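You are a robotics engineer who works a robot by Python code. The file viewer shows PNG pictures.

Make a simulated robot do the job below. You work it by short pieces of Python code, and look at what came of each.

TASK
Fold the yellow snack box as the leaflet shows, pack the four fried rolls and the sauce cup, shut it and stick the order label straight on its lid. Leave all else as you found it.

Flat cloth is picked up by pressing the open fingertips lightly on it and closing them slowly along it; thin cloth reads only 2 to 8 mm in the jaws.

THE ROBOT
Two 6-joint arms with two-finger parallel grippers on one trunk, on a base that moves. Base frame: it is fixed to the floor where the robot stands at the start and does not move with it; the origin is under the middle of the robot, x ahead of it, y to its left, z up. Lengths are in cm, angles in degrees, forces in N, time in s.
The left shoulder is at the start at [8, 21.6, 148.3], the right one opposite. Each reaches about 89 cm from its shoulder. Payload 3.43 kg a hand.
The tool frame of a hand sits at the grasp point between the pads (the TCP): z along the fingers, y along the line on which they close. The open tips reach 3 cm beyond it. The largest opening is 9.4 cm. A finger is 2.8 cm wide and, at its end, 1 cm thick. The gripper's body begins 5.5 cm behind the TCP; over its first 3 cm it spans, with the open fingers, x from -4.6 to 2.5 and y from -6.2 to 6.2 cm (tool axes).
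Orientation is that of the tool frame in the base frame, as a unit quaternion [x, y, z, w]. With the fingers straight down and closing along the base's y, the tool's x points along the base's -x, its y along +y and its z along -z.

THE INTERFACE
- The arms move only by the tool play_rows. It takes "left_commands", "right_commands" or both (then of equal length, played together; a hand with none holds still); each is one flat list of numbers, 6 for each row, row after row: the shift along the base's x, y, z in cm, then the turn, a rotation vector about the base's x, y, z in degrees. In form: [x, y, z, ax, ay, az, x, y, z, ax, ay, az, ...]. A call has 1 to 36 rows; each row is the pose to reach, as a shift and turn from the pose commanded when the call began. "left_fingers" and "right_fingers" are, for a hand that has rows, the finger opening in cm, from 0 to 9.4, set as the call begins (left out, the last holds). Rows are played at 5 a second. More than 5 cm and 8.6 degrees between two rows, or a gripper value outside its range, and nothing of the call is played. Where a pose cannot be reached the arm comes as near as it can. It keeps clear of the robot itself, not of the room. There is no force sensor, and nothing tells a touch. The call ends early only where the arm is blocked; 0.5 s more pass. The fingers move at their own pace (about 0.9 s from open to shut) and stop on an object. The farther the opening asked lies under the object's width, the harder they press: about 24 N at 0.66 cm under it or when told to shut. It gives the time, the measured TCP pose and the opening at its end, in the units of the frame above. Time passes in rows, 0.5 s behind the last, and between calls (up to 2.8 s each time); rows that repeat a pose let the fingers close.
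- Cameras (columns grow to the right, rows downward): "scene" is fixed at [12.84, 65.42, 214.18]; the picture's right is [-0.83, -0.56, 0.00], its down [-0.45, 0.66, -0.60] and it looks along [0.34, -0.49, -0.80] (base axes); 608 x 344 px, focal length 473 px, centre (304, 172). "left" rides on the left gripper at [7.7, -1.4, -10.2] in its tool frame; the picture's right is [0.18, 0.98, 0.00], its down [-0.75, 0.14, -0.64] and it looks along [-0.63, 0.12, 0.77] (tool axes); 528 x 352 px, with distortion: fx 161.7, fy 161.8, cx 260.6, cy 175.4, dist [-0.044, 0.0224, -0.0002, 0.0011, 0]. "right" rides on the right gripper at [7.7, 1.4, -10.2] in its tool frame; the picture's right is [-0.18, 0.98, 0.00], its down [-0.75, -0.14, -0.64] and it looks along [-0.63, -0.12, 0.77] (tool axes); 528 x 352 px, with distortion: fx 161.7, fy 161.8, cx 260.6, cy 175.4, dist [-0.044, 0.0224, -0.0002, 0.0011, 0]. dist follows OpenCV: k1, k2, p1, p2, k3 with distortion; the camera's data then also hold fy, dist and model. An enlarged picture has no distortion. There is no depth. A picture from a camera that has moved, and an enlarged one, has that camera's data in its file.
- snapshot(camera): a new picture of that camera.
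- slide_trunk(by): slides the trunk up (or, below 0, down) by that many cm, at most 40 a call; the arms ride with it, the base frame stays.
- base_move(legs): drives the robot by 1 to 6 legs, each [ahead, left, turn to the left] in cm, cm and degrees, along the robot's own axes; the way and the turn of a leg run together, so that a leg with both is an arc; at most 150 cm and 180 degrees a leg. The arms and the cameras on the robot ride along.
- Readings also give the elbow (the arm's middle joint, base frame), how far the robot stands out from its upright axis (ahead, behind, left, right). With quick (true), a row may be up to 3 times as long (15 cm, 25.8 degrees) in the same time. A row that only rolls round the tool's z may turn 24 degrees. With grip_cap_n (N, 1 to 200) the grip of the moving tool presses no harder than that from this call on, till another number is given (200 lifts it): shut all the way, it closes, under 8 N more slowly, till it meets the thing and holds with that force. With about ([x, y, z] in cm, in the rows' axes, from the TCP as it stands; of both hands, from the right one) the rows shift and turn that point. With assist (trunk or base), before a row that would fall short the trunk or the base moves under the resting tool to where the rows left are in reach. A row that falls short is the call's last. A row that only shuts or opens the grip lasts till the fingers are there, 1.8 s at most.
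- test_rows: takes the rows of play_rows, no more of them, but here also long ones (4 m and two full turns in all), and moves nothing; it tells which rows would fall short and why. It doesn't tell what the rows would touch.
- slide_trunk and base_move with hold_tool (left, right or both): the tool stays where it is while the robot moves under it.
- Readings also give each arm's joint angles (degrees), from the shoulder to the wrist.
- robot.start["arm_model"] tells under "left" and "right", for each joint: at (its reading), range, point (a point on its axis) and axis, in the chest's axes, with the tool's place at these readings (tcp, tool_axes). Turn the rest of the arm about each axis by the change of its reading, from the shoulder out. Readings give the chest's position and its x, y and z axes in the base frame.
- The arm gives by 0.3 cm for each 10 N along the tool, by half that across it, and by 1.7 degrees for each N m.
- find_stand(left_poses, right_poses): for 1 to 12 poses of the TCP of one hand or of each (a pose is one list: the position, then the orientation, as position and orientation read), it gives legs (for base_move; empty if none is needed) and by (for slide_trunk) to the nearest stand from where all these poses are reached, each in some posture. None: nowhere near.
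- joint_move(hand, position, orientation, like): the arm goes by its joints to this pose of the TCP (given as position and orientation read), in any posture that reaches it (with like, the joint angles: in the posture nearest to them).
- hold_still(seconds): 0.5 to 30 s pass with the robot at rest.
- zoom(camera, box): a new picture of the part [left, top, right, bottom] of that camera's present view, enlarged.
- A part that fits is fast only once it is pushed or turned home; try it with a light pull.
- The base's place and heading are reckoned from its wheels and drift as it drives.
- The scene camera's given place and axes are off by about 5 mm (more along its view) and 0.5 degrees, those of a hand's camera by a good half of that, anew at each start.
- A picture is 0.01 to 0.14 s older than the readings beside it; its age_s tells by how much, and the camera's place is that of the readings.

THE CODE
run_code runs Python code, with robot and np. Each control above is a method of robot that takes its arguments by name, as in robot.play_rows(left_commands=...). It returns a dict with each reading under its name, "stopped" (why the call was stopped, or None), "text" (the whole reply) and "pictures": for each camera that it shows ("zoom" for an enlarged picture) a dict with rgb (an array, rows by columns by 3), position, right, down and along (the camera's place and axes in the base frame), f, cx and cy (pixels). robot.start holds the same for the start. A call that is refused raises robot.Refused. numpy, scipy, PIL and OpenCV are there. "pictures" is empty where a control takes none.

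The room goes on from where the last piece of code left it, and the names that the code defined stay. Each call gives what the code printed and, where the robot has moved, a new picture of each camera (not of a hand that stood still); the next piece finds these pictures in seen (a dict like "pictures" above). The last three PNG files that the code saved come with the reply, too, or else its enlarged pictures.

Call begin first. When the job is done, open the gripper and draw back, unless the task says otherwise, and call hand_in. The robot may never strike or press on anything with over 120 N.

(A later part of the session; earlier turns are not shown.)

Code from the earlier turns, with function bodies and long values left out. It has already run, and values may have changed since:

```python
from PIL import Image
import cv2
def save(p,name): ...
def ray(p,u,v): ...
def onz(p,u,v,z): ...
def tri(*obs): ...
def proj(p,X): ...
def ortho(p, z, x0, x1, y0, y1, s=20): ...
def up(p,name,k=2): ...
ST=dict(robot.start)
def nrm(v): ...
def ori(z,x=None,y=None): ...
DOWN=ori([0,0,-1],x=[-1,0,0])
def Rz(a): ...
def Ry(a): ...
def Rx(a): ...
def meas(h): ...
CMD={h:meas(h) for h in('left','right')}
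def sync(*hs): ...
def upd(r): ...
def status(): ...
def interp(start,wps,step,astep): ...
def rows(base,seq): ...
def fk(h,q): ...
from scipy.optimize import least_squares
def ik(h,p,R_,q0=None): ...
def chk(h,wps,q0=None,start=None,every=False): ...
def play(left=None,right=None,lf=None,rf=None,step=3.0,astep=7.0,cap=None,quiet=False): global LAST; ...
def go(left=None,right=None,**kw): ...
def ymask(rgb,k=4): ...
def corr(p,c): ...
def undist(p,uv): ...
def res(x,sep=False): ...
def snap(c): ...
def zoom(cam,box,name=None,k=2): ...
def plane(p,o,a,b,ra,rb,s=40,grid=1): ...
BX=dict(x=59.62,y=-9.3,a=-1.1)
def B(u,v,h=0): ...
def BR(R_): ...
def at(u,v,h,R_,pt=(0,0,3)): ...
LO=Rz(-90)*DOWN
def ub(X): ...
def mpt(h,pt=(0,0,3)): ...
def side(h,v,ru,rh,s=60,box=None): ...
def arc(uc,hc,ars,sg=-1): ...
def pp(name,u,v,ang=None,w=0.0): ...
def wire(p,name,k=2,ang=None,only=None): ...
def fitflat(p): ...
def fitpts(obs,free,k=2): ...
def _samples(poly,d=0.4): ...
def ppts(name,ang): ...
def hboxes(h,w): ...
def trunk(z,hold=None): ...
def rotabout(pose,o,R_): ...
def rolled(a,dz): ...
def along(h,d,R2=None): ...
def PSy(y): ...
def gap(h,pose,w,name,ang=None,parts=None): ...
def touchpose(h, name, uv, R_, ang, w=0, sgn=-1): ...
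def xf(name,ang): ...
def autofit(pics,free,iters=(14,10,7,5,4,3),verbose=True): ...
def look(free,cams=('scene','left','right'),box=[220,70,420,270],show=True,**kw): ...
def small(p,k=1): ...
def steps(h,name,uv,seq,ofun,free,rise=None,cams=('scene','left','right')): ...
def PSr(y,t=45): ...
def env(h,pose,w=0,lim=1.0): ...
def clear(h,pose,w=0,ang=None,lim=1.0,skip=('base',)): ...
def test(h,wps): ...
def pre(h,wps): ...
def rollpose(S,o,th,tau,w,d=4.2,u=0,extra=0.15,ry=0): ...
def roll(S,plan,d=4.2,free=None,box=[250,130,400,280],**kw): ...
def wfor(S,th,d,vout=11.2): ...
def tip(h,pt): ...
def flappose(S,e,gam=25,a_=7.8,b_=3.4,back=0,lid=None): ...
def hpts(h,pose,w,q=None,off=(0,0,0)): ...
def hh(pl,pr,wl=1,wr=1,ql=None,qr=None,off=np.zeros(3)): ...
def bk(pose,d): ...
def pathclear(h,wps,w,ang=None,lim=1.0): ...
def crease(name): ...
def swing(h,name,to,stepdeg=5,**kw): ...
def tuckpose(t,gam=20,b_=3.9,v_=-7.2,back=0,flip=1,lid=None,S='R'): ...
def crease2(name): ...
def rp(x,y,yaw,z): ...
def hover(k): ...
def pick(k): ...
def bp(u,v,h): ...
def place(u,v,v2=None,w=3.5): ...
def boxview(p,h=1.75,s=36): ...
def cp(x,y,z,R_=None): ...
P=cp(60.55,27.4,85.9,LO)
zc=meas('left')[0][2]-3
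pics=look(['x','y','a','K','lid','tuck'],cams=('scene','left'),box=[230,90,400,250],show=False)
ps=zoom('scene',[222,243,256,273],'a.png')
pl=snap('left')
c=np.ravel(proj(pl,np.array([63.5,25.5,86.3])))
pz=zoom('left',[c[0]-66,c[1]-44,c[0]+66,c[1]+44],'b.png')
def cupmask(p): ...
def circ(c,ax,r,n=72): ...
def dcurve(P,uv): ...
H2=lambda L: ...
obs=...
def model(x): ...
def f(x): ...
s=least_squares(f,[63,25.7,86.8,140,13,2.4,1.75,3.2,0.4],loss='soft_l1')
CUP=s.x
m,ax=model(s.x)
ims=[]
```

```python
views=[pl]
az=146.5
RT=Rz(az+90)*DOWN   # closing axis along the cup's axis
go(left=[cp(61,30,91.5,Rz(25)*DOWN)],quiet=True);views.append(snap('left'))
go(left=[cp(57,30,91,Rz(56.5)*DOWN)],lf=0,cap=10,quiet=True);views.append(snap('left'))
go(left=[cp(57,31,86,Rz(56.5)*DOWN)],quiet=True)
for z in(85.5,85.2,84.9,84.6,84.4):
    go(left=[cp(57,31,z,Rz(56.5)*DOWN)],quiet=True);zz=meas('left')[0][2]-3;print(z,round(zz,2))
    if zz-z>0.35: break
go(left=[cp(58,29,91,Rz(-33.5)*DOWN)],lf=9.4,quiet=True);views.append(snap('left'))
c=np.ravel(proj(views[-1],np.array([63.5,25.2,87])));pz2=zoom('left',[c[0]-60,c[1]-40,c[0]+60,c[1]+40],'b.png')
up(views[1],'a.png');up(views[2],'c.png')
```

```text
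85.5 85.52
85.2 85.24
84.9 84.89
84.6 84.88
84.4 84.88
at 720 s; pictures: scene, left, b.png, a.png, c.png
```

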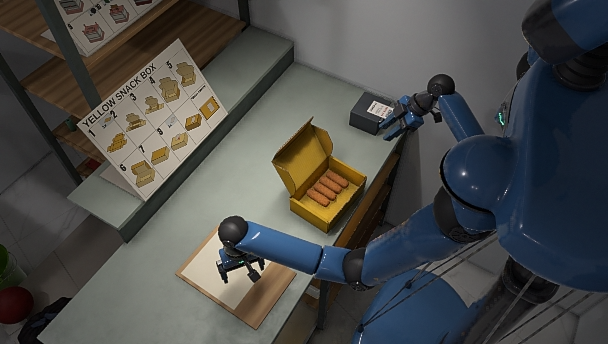

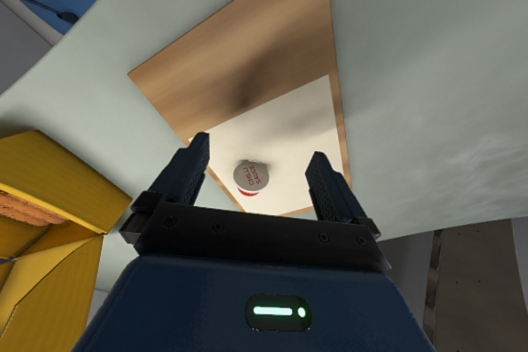

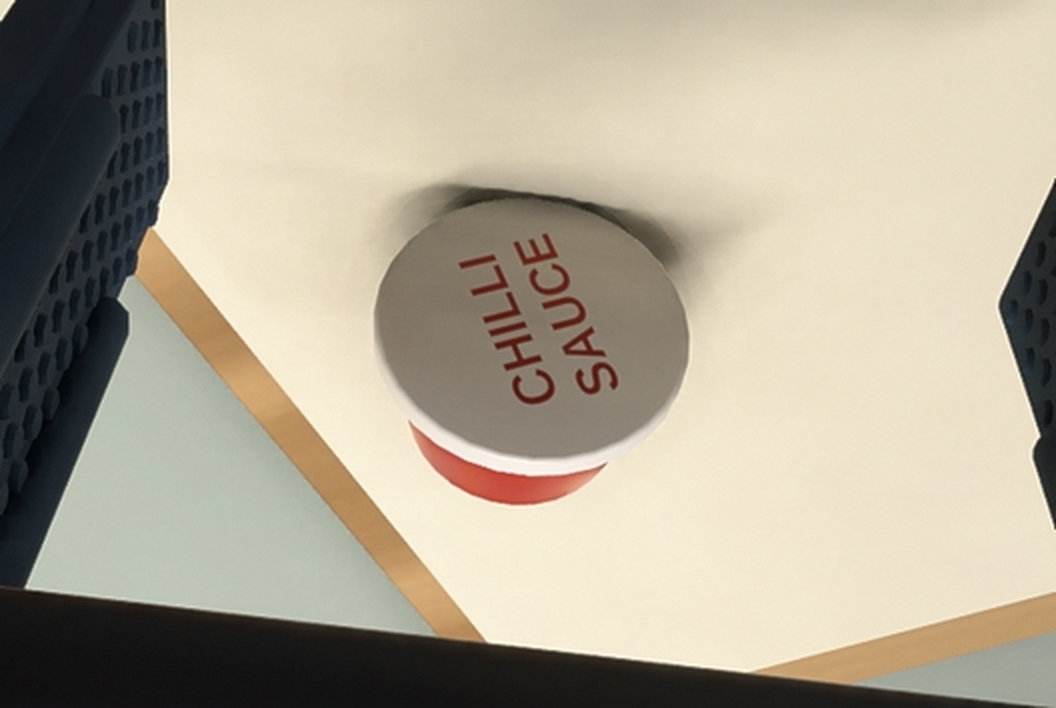

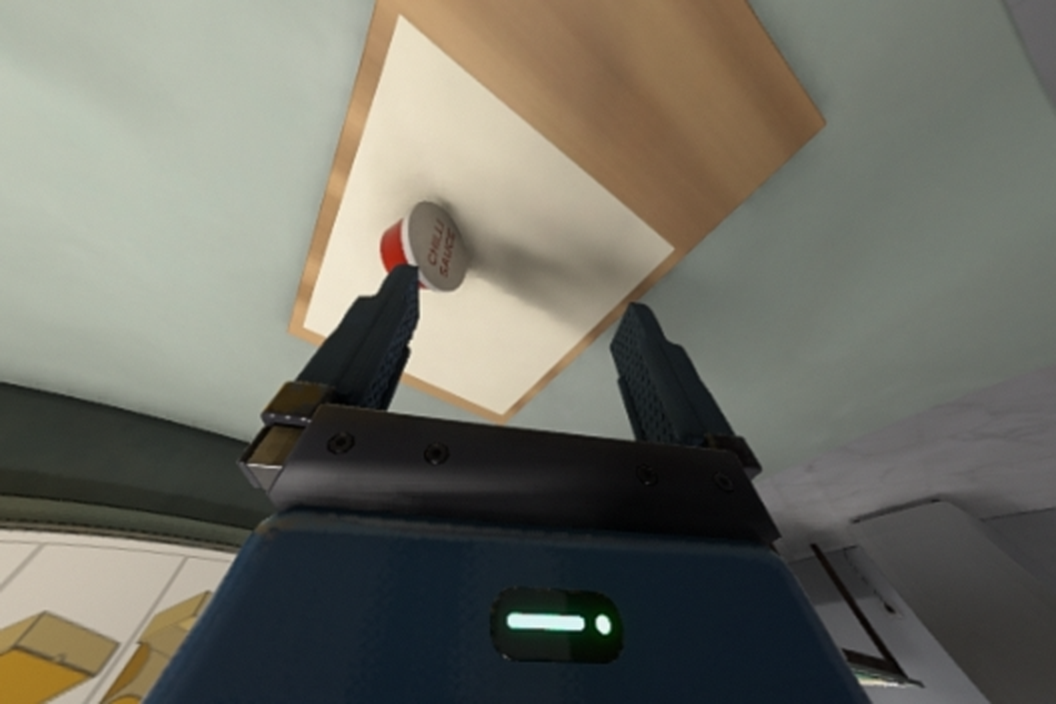

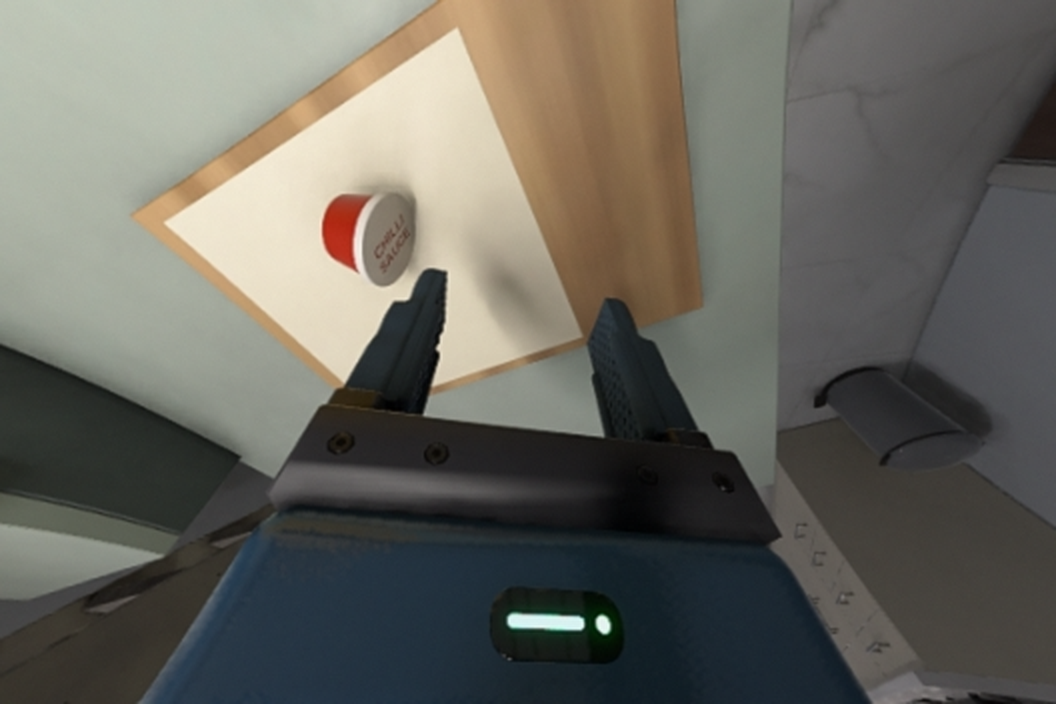

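```python
obs=obs[3:6]+[(pz2,'top',H2([(375,315),(400,255),(470,208),(540,197),(630,235),(680,295),(686,360),(640,428),(550,458),(460,435),(395,375)])),
 (pz2,'low',H2([(420,428),(470,458),(540,475),(600,466)])),(pz2,'bot',H2([(430,465),(470,493),(520,505),(570,493)])),
 (views[2],'bot',H2([(323,222),(328,205),(326,245),(336,258)])),(views[2],'top',H2([(392,193),(412,210),(413,245),(398,277),(382,285),(365,262),(366,225)]))]
def f(x):
    m,_=model(x);return np.concatenate([dcurve(proj(p,m[k]),uv)*(1 if p['f']>300 else 4) for p,k,uv in obs]+[[30*(m['low'][:,2].min()-84.88),30*(m['bot'][:,2].min()-84.88)]])
s=least_squares(f,CUP,loss='soft_l1');print(np.round(s.x,2),np.abs(s.fun).mean());CUP=s.x
m,ax=model(s.x);print({k:np.round(v[v[:,2].argmin()],2) for k,v in m.items()},m['top'][m['top'][:,2].argmax()])
ims=[]
for p in(pz,pz2,views[2],ps):
    im=np.ascontiguousarray(np.asarray(p['rgb']).astype(np.uint8))
    for k in m: cv2.polylines(im,[np.round(proj(p,m[k])).astype(np.int32)],True,(0,255,0),1)
    ims.append(im[:344,:528])
Image.fromarray(np.vstack([np.hstack(ims[:2]),np.hstack(ims[2:])])).save('a.png')
```

```text
[ 62.71  25.65  87.26 145.7   15.26   2.45   1.76   2.7    0.38] 1.9881918277981065
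{'top': array([62.18, 26.  , 84.94]), 'low': array([62.48, 25.8 , 84.8 ]), 'bot': array([64.48, 24.44, 84.86])} [63.23 25.29 89.59]
at 720 s; pictures: a.png
```

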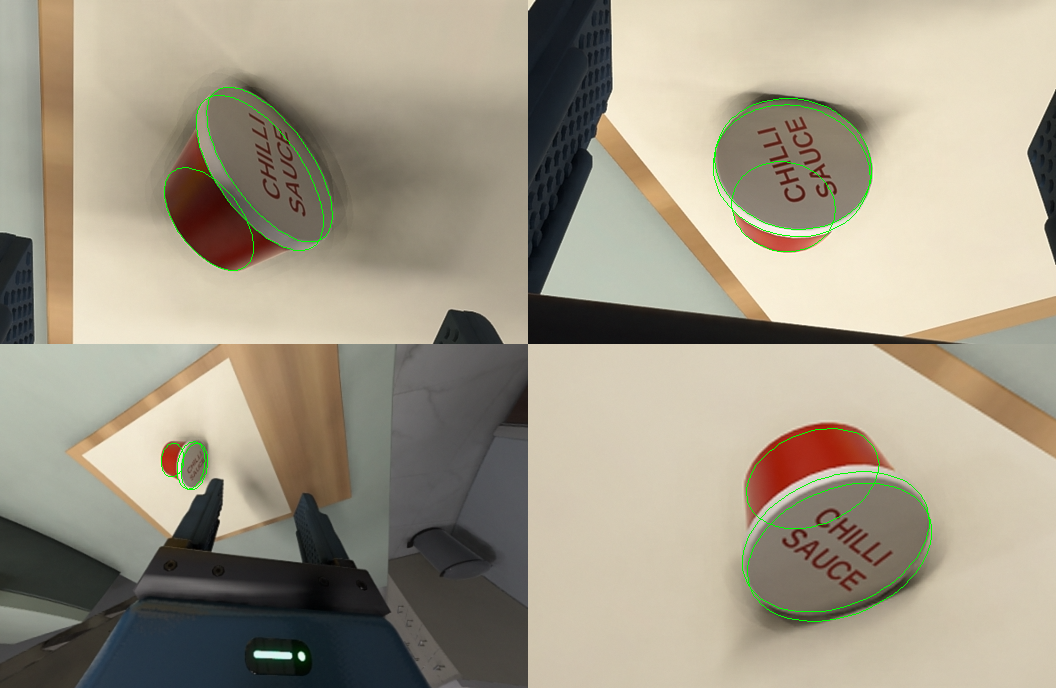

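```python
pv=np.array([64.48,24.44,84.88]);d=np.array([-0.826,0.564,0]);RP=Rz(55.7)*DOWN
def pt_(s,z): return cp(*(pv+d*(s+0.95)+[0,0,z]),RP)
go(left=[pt_(4.5,6.5)]*2,lf=0,cap=10,quiet=True);go(left=[pt_(3.0,3.5)],step=1,quiet=True);print(ST['left_grip_width'])
p=zoom('left',[150,80,330,200],'a.png')
go(left=[pt_(1.9,3.5)]+[pt_(4.0*np.cos(np.radians(a)),3.93*np.sin(np.radians(a))) for a in range(66,104,4)],step=0.2)
p=zoom('left',[150,80,330,200],'b.png')
go(left=[pt_(0.5,7)],step=1,quiet=True)
p=zoom('left',[150,80,330,200],'c.png')
```

```text
0.0
left [64.3  24.51 91.79] err [-0.08  0.    0.07] rot 0.3 w 0.0 q [ 12.  27.   0.  67.   0. -93.  43.]
right [ 45.15 -29.69 105.63] err [ 0.13  0.08 -0.01] rot 0.3 w 3.51 q [ 16. -15.   0. 138.  26. -99. -53.]
at 731 s; pictures: scene, left, a.png, b.png, c.png
```

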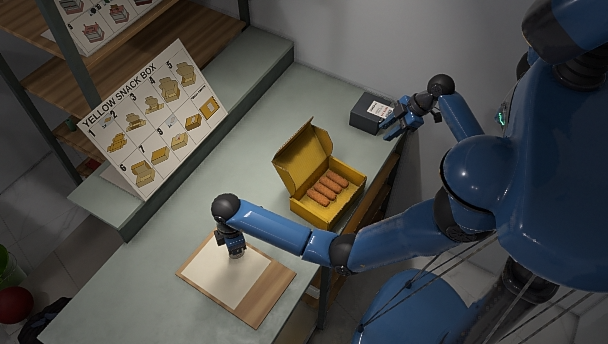

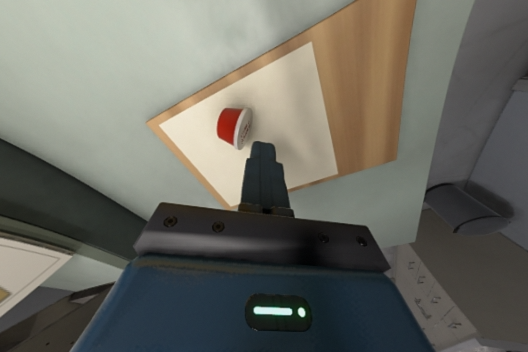

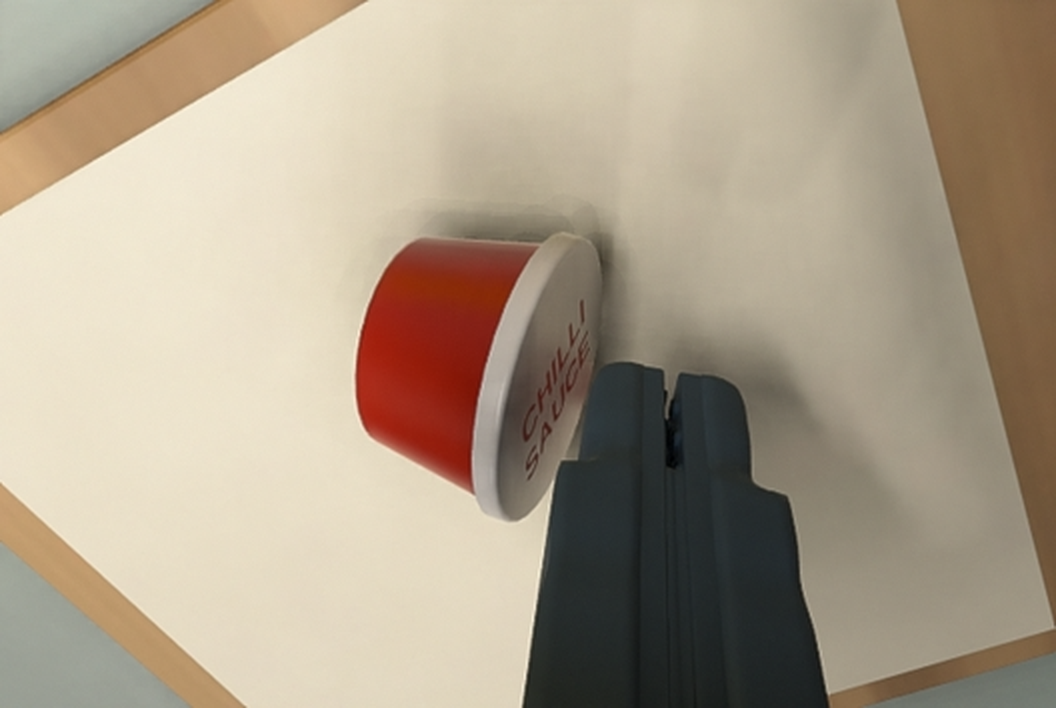

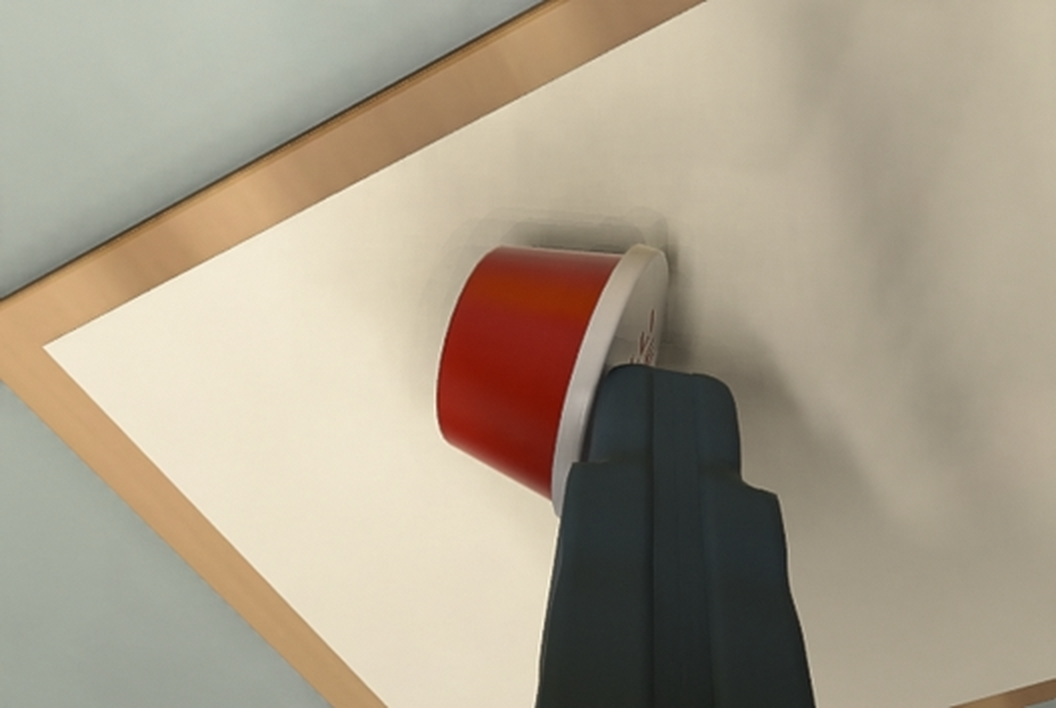

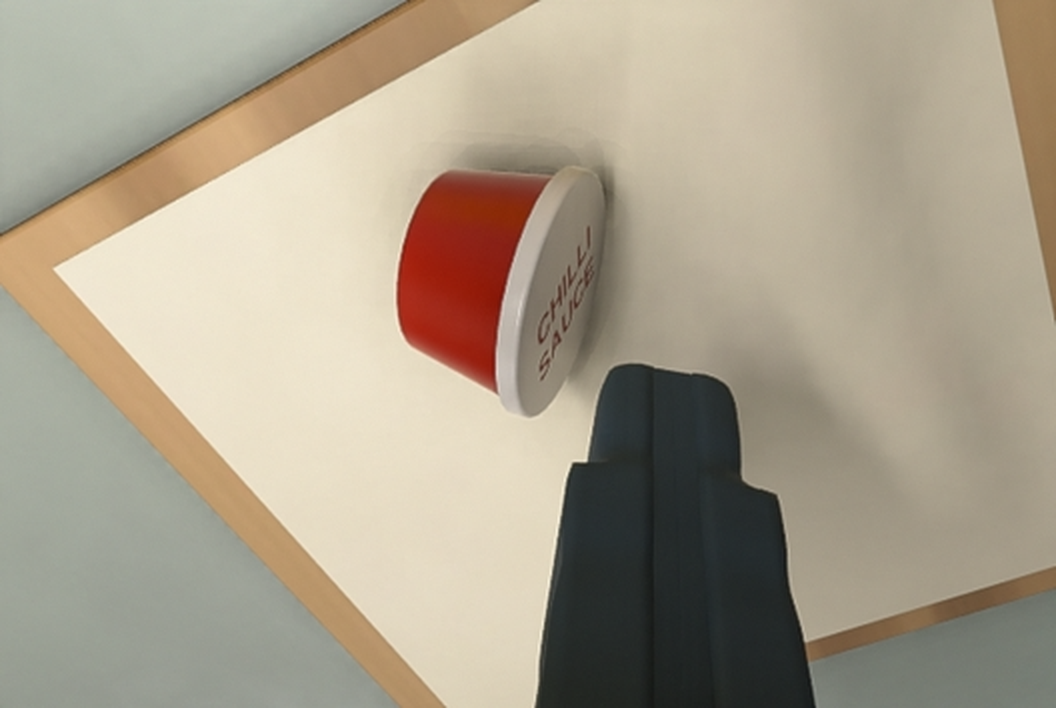

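```python
pc=p
RG=Rz(-34.3)*Ry(-40)*DOWN
go(left=[cp(61,26.5,93,Rz(10)*Ry(-15)*DOWN),cp(60.5,27,91,RG)],lf=7.5)
pl=snap('left');c=np.ravel(proj(pl,np.array([65,24,87])));pz=zoom('left',[c[0]-60,c[1]-40,c[0]+60,c[1]+40],'a.png')
ps=zoom('scene',[222,238,256,268],'b.png')
```

```text
left [58.87 28.09 93.28] err [-0.04  0.   -0.02] rot 0.4 w 7.55 q [ 33.   8.   0.  88.  37. -81. -68.]
right [ 45.16 -29.66 105.64] err [0.14 0.11 0.  ] rot 0.3 w 3.51 q [ 16. -15.   0. 138.  26. -99. -53.]
at 735 s; pictures: scene, left, a.png, b.png
```

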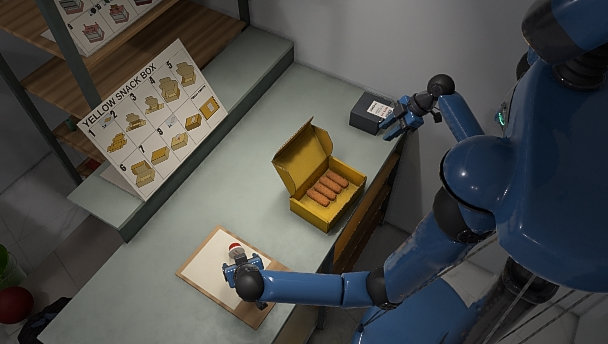

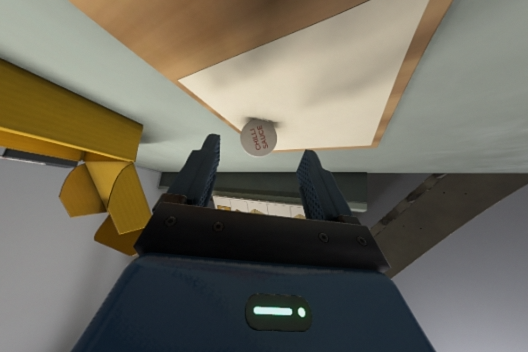

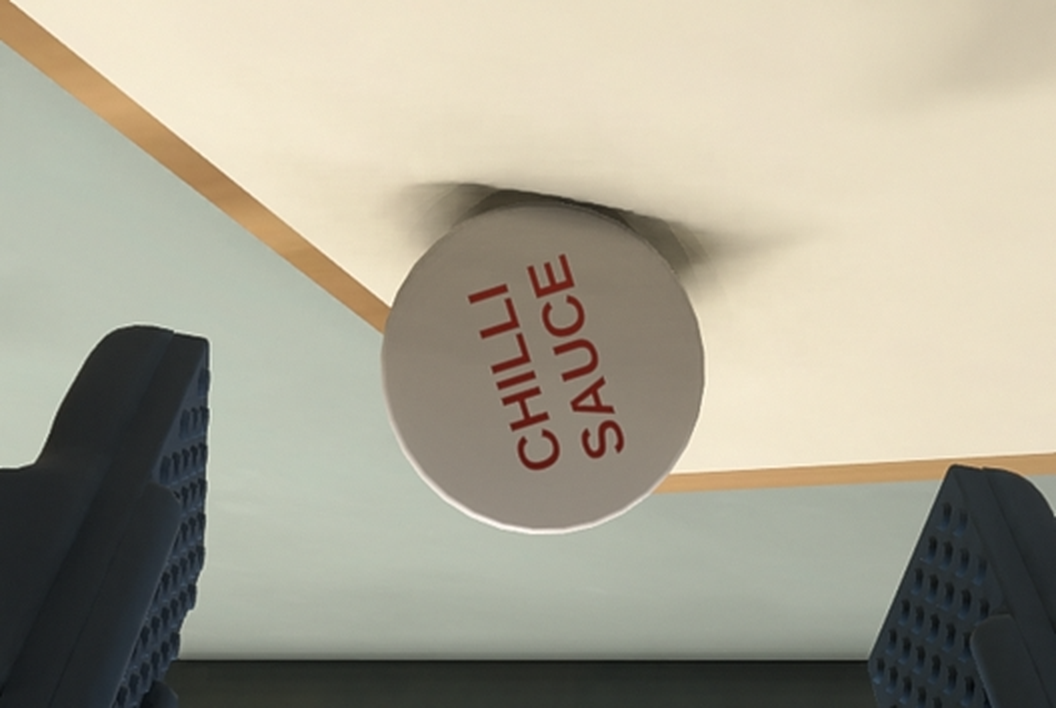

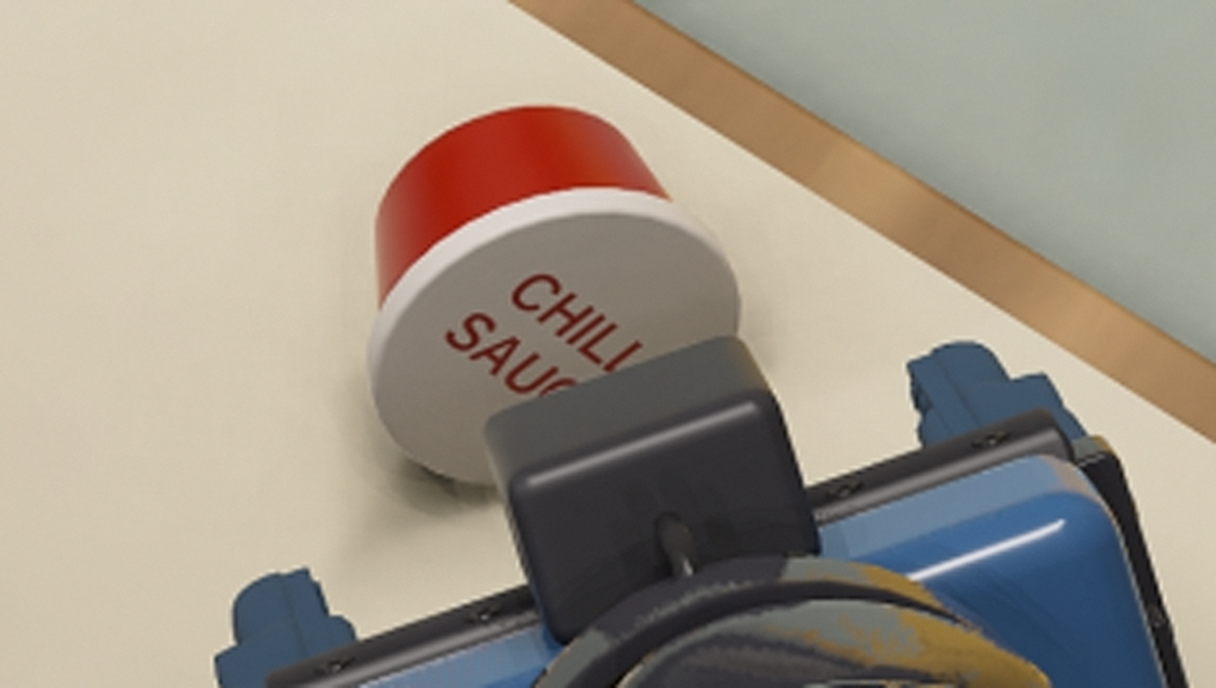

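```python
obs=[(pz,'top',H2([(385,355),(410,270),(470,218),(540,203),(630,230),(690,300),(704,370),(680,460),(620,512),(545,528),(460,505),(405,440)])),
 (pc,'top',H2([(585,168),(605,200),(598,300),(565,385),(535,416),(520,385),(528,290),(555,205)])),(pc,'low',H2([(555,177),(520,250),(500,330),(498,390)])),(pc,'bot',H2([(440,175),(412,215),(398,280),(405,335)]))]
def f(y):
    x=CUP.copy();x[[0,1,3]]=y;m,_=model(x);return np.concatenate([dcurve(proj(p,m[k]),uv) for p,k,uv in obs])
s=least_squares(f,CUP[[0,1,3]]+[1.5,-1,0],loss='soft_l1');CUP[[0,1,3]]=s.x;print(CUP,np.abs(s.fun).mean())
m,ax=model(CUP)
RG=Rz(CUP[3]-180)*Ry(-40)*DOWN
G=CUP[:3]-ax*(2.7-1.65);tipp=G+RG.apply([0,0,1.1]);PG=cp(*tipp,RG);print(tipp,(RG.apply([[1.4,0,3],[-1.4,0,3]])+PG[0])[:,2])
go(left=[bk(PG,4),PG],lf=6.5,step=1)
pl=snap('left');up(pl,'a.png');c=np.ravel(proj(pl,G));pz=zoom('left',[c[0]-75,c[1]-50,c[0]+75,c[1]+50],'b.png')
```

```text
[ 64.86  24.22  87.26 149.16  15.26   2.45   1.76   2.7    0.38] 2.902866804957165
[66.34 23.34 86.15] [85.25 87.05]
left [64.6  24.36 88.49] err [-0.08  0.03  0.05] rot 0.2 w 6.51 q [ 24.  14.   0.  72.  36. -65. -64.]
right [ 45.14 -29.68 105.64] err [0.12 0.09 0.  ] rot 0.3 w 3.51 q [ 16. -15.   0. 138.  26. -99. -53.]
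at 737 s; pictures: scene, left, a.png, b.png
```

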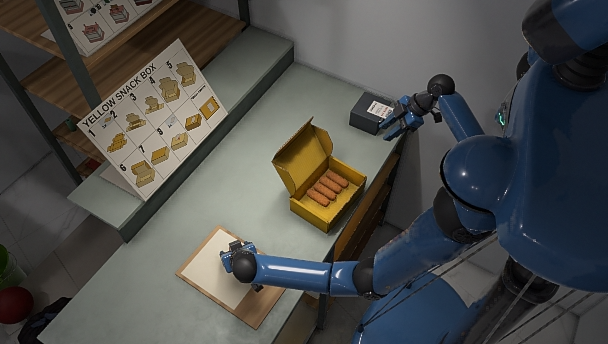

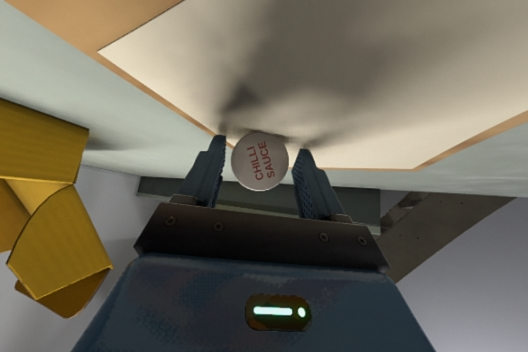

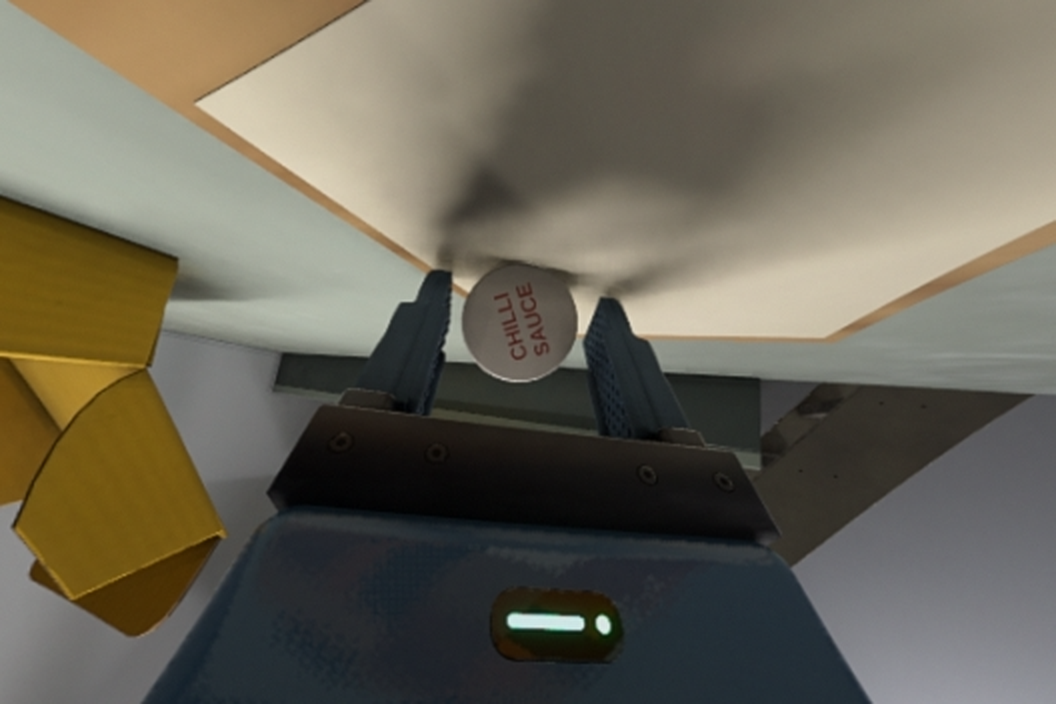

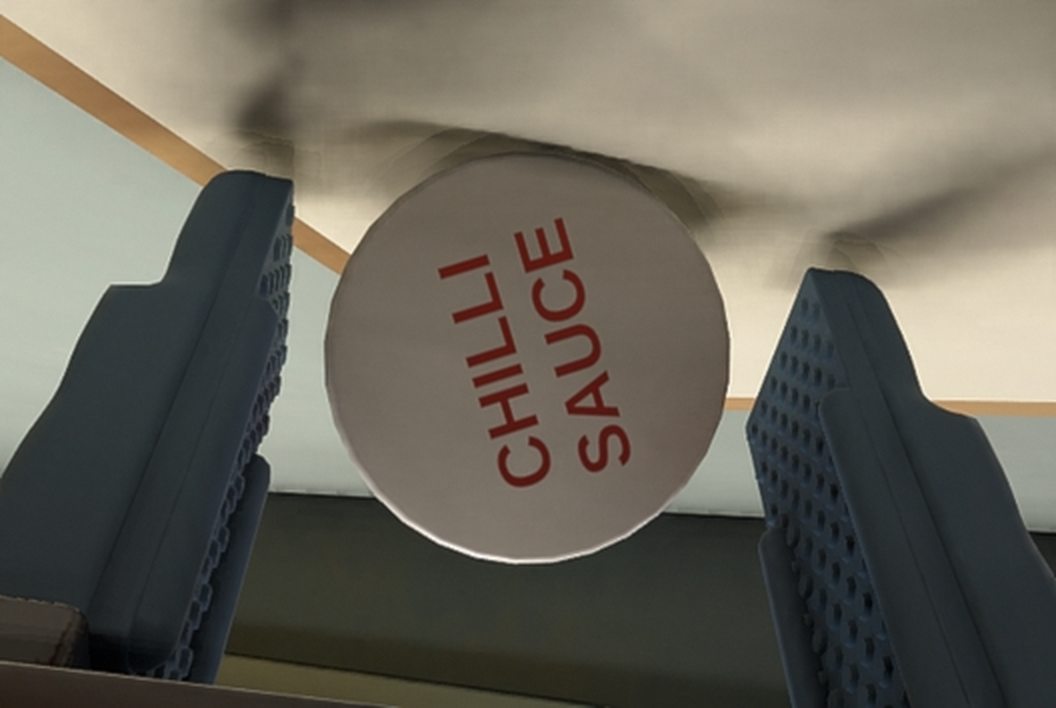

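```python
ims=[]
for w in(5.3,4.9,4.55):
    go(left=[PG]*2,lf=w,cap=12,quiet=True);print(w,ST['left_grip_width'])
    ims.append(np.asarray(zoom('left',[c[0]-60,c[1]-40,c[0]+60,c[1]+40])['rgb']))
r=robot.hold_still(seconds=1.5);upd(r);print(ST['left_grip_width']);ims.append(np.asarray(zoom('left',[c[0]-60,c[1]-40,c[0]+60,c[1]+40])['rgb']))
Image.fromarray(np.vstack([np.hstack(ims[:2]),np.hstack(ims[2:])]).astype(np.uint8)).save('a.png')
```

```text
5.3 5.86
4.9 4.93
4.55 4.75
4.75
at 742 s; pictures: scene, left, a.png
```

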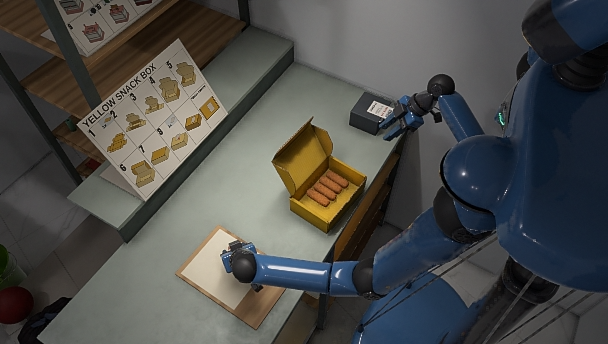

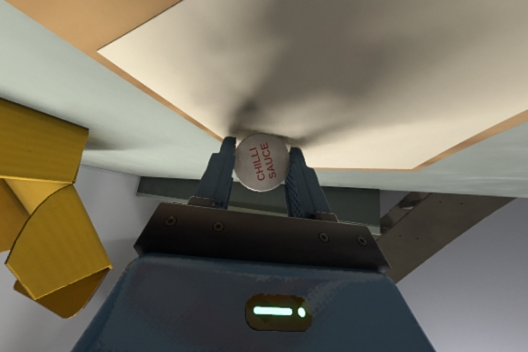

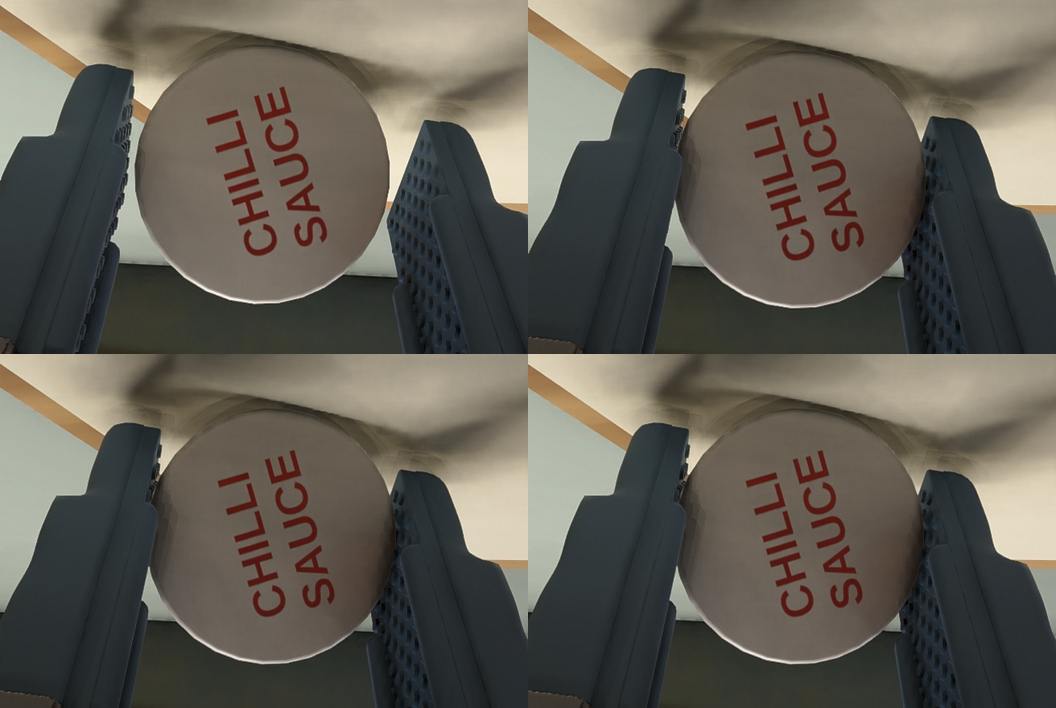

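```python
mL=meas('left');cupT=mL[1].inv().apply(CUP[:3]-mL[0]);axT=mL[1].inv().apply(ax);print(cupT,axT)
go(left=[(PG[0]+[0,0,3],PG[1])],step=0.6,quiet=True);print(ST['left_grip_width'])
ims=[np.asarray(zoom('left',[c[0]-60,c[1]-40,c[0]+60,c[1]+40])['rgb'])]
RPl=Rz(BX['a']-90)*Ry(25)*DOWN;print('axis at place',RPl.apply(axT))
def cupose(X,R_): return (np.array(X)-R_.apply(cupT),R_)
w1=[cupose([63,25,90.5],Rz(-50)*Ry(-15)*DOWN),cupose([61,26,90.5],RPl)]
print(pre('left',w1))
go(left=w1,step=1.5,astep=4);
ims.append(np.asarray(zoom('left',[c[0]-60,c[1]-40,c[0]+60,c[1]+40])['rgb']))
Image.fromarray(np.hstack(ims).astype(np.uint8)).save('a.png')
p=zoom('scene',[205,225,275,285],'b.png')
```

```text
[ 0.55 -0.06  0.98] [ 0.57 -0.   -0.82]
4.75
axis at place [0.01 0.17 0.99]
[]
left [61.01 25.03 91.22] err [ 0.   -0.05  0.07] rot 0.4 w 4.75 q [  4.  18.   0.  76. -25. -91. -98.]
right [ 45.16 -29.69 105.63] err [ 0.14  0.08 -0.01] rot 0.3 w 3.51 q [ 16. -15.   0. 138.  26. -99. -53.]
at 748 s; pictures: scene, left, a.png, b.png
```

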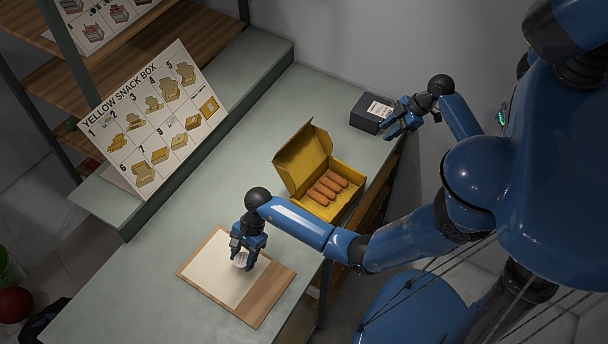

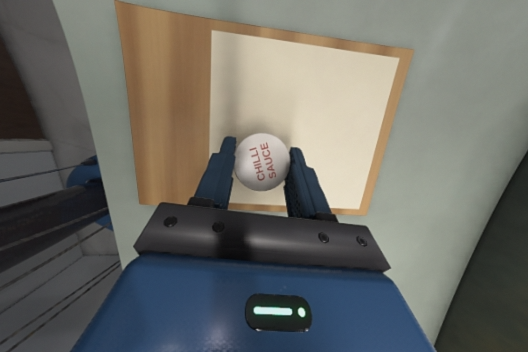

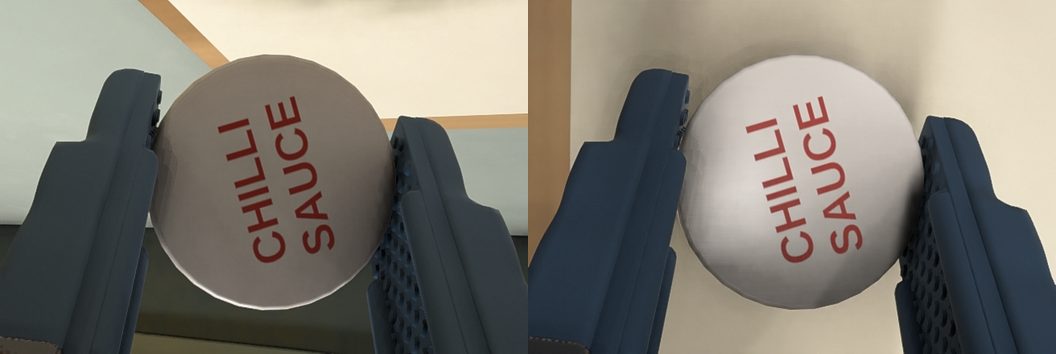

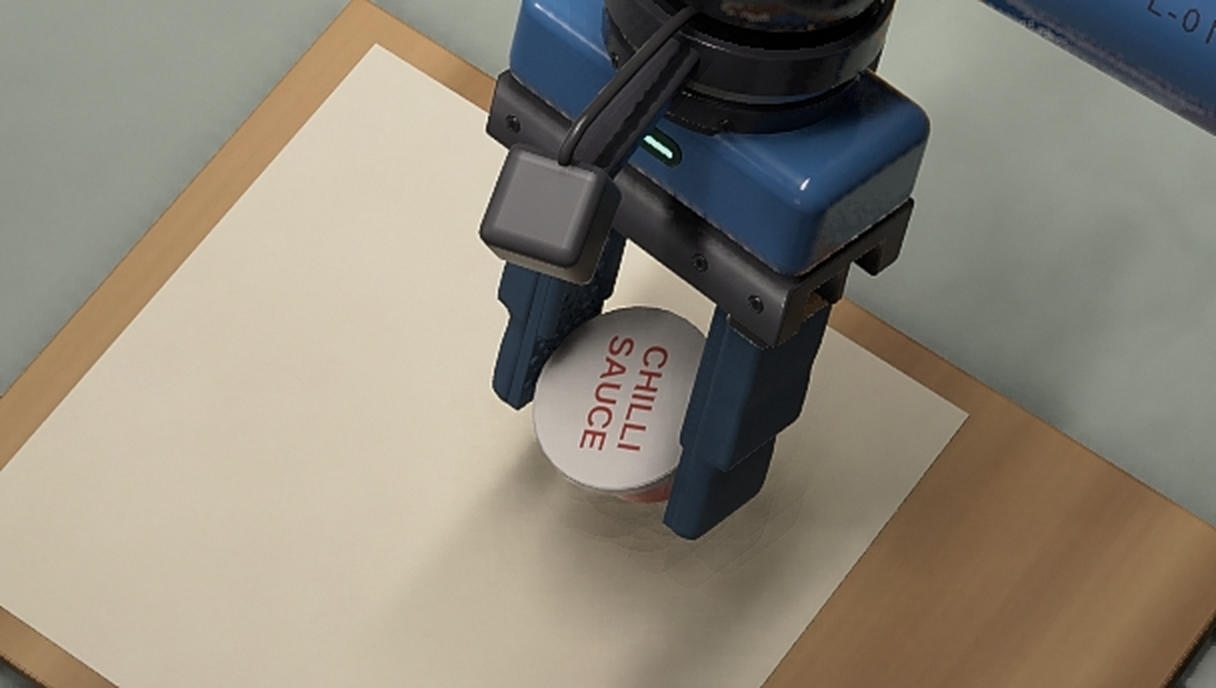

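```python
w1=[cupose([58,20,95],RPl),cupose(B(-1,14,11.3),RPl),cupose(B(-0.8,6.55,11.3),RPl)]
w2=[cupose(B(-0.8,6.55,3.25),RPl)]
print(pre('left',w1+w2));pathclear('left',w1[:1],4.75,lim=0.5)
for P in interp(w1[1],w1[2:]+w2,1.5,5): 
    cc=clear('left',P,5.8,lim=0.7)
    if cc: print(ub(P[0]),cc)
go(left=w1,step=2,quiet=True);print(ST['left_grip_width'])
if ST['left_grip_width']>4.6:
    go(left=w2,step=0.8)
    pics=look(['x','y','a','K','lid','tuck'],cams=('scene','left'),box=[230,90,400,250],show=False);up(pics[1],'a.png')
```

```text
[]
left [60.51 24.08 91.9 ] ['tip+/food 0.1', 'tip-/food 0.1']
[-0.74  5.63  3.9 ] ['tip+/table 0.6', 'tip-/table 0.6']
4.75
left [53.55 -3.32 88.11] err [ 0.06 -0.11  0.21] rot 0.3 w 4.76 q [ -33.   19.    0.   69.  -22. -100.  -62.]
right [ 45.13 -29.71 105.64] err [0.11 0.06 0.  ] rot 0.3 w 3.51 q [ 16. -15.   0. 138.  26. -99. -53.]
{'x': 53.86, 'y': -8.94, 'a': -3.66, 'K': 84.92, 'lid': -26.79, 'tuck': 56.49} med 0.53 [381, 159]
at 755 s; pictures: scene, left, a.png
```

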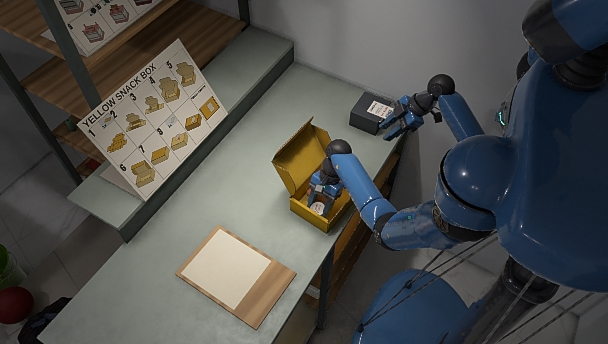

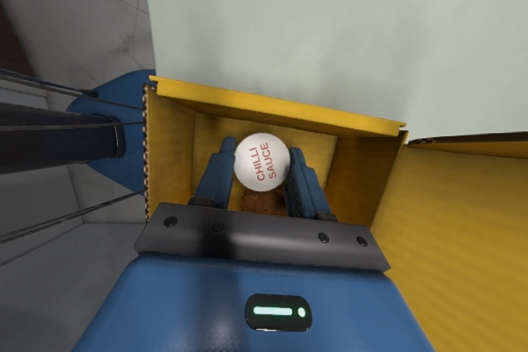

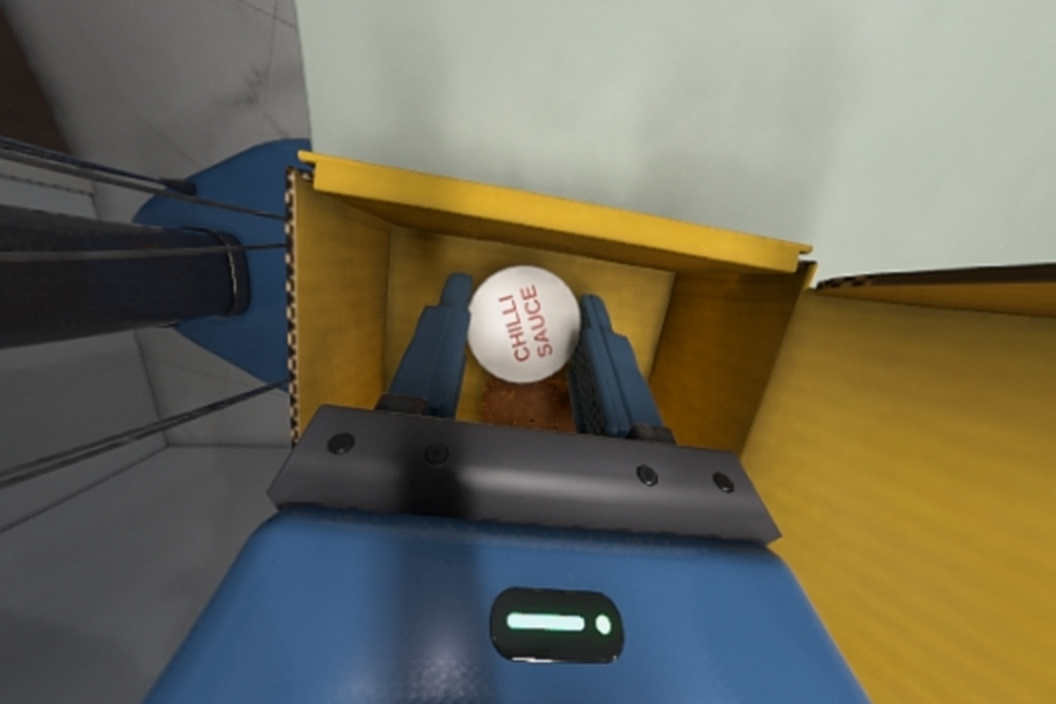

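```python
go(left=[cupose(B(-0.8,6.6,3.03),RPl)],quiet=True)
go(left=[CMD['left']]*3,lf=5.9,quiet=True)
go(left=[(CMD['left'][0]+[0,0,8.5],RPl)],step=1.0,quiet=True)
go(left=[at(0.5,0,11,Ry(-12)*DOWN)],lf=9.4)
pics=look(['x','y','a','F','K','lid','tuck','eL','eR'],cams=('scene','left'),box=[230,90,400,250],show=False);up(pics[1],'a.png');Image.fromarray(boxview(pics[1],2.0)).save('b.png')
```

```text
left [53.7  -8.94 98.01] err [-0.03 -0.01  0.08] rot 0.5 w 9.38 q [ -32.   12.    0.  100.   -5. -101.   26.]
right [ 45.04 -29.72 105.57] err [ 0.02  0.05 -0.07] rot 0.3 w 3.51 q [ 16. -15.   0. 138.  26. -99. -53.]
{'x': 53.77, 'y': -8.87, 'a': -3.56, 'F': 86.35, 'K': 85.14, 'lid': -27.15, 'tuck': 55.79, 'eL': 89.13, 'eR': 89.73} med 0.47 [398, 320]
at 761 s; pictures: scene, left, a.png, b.png
```

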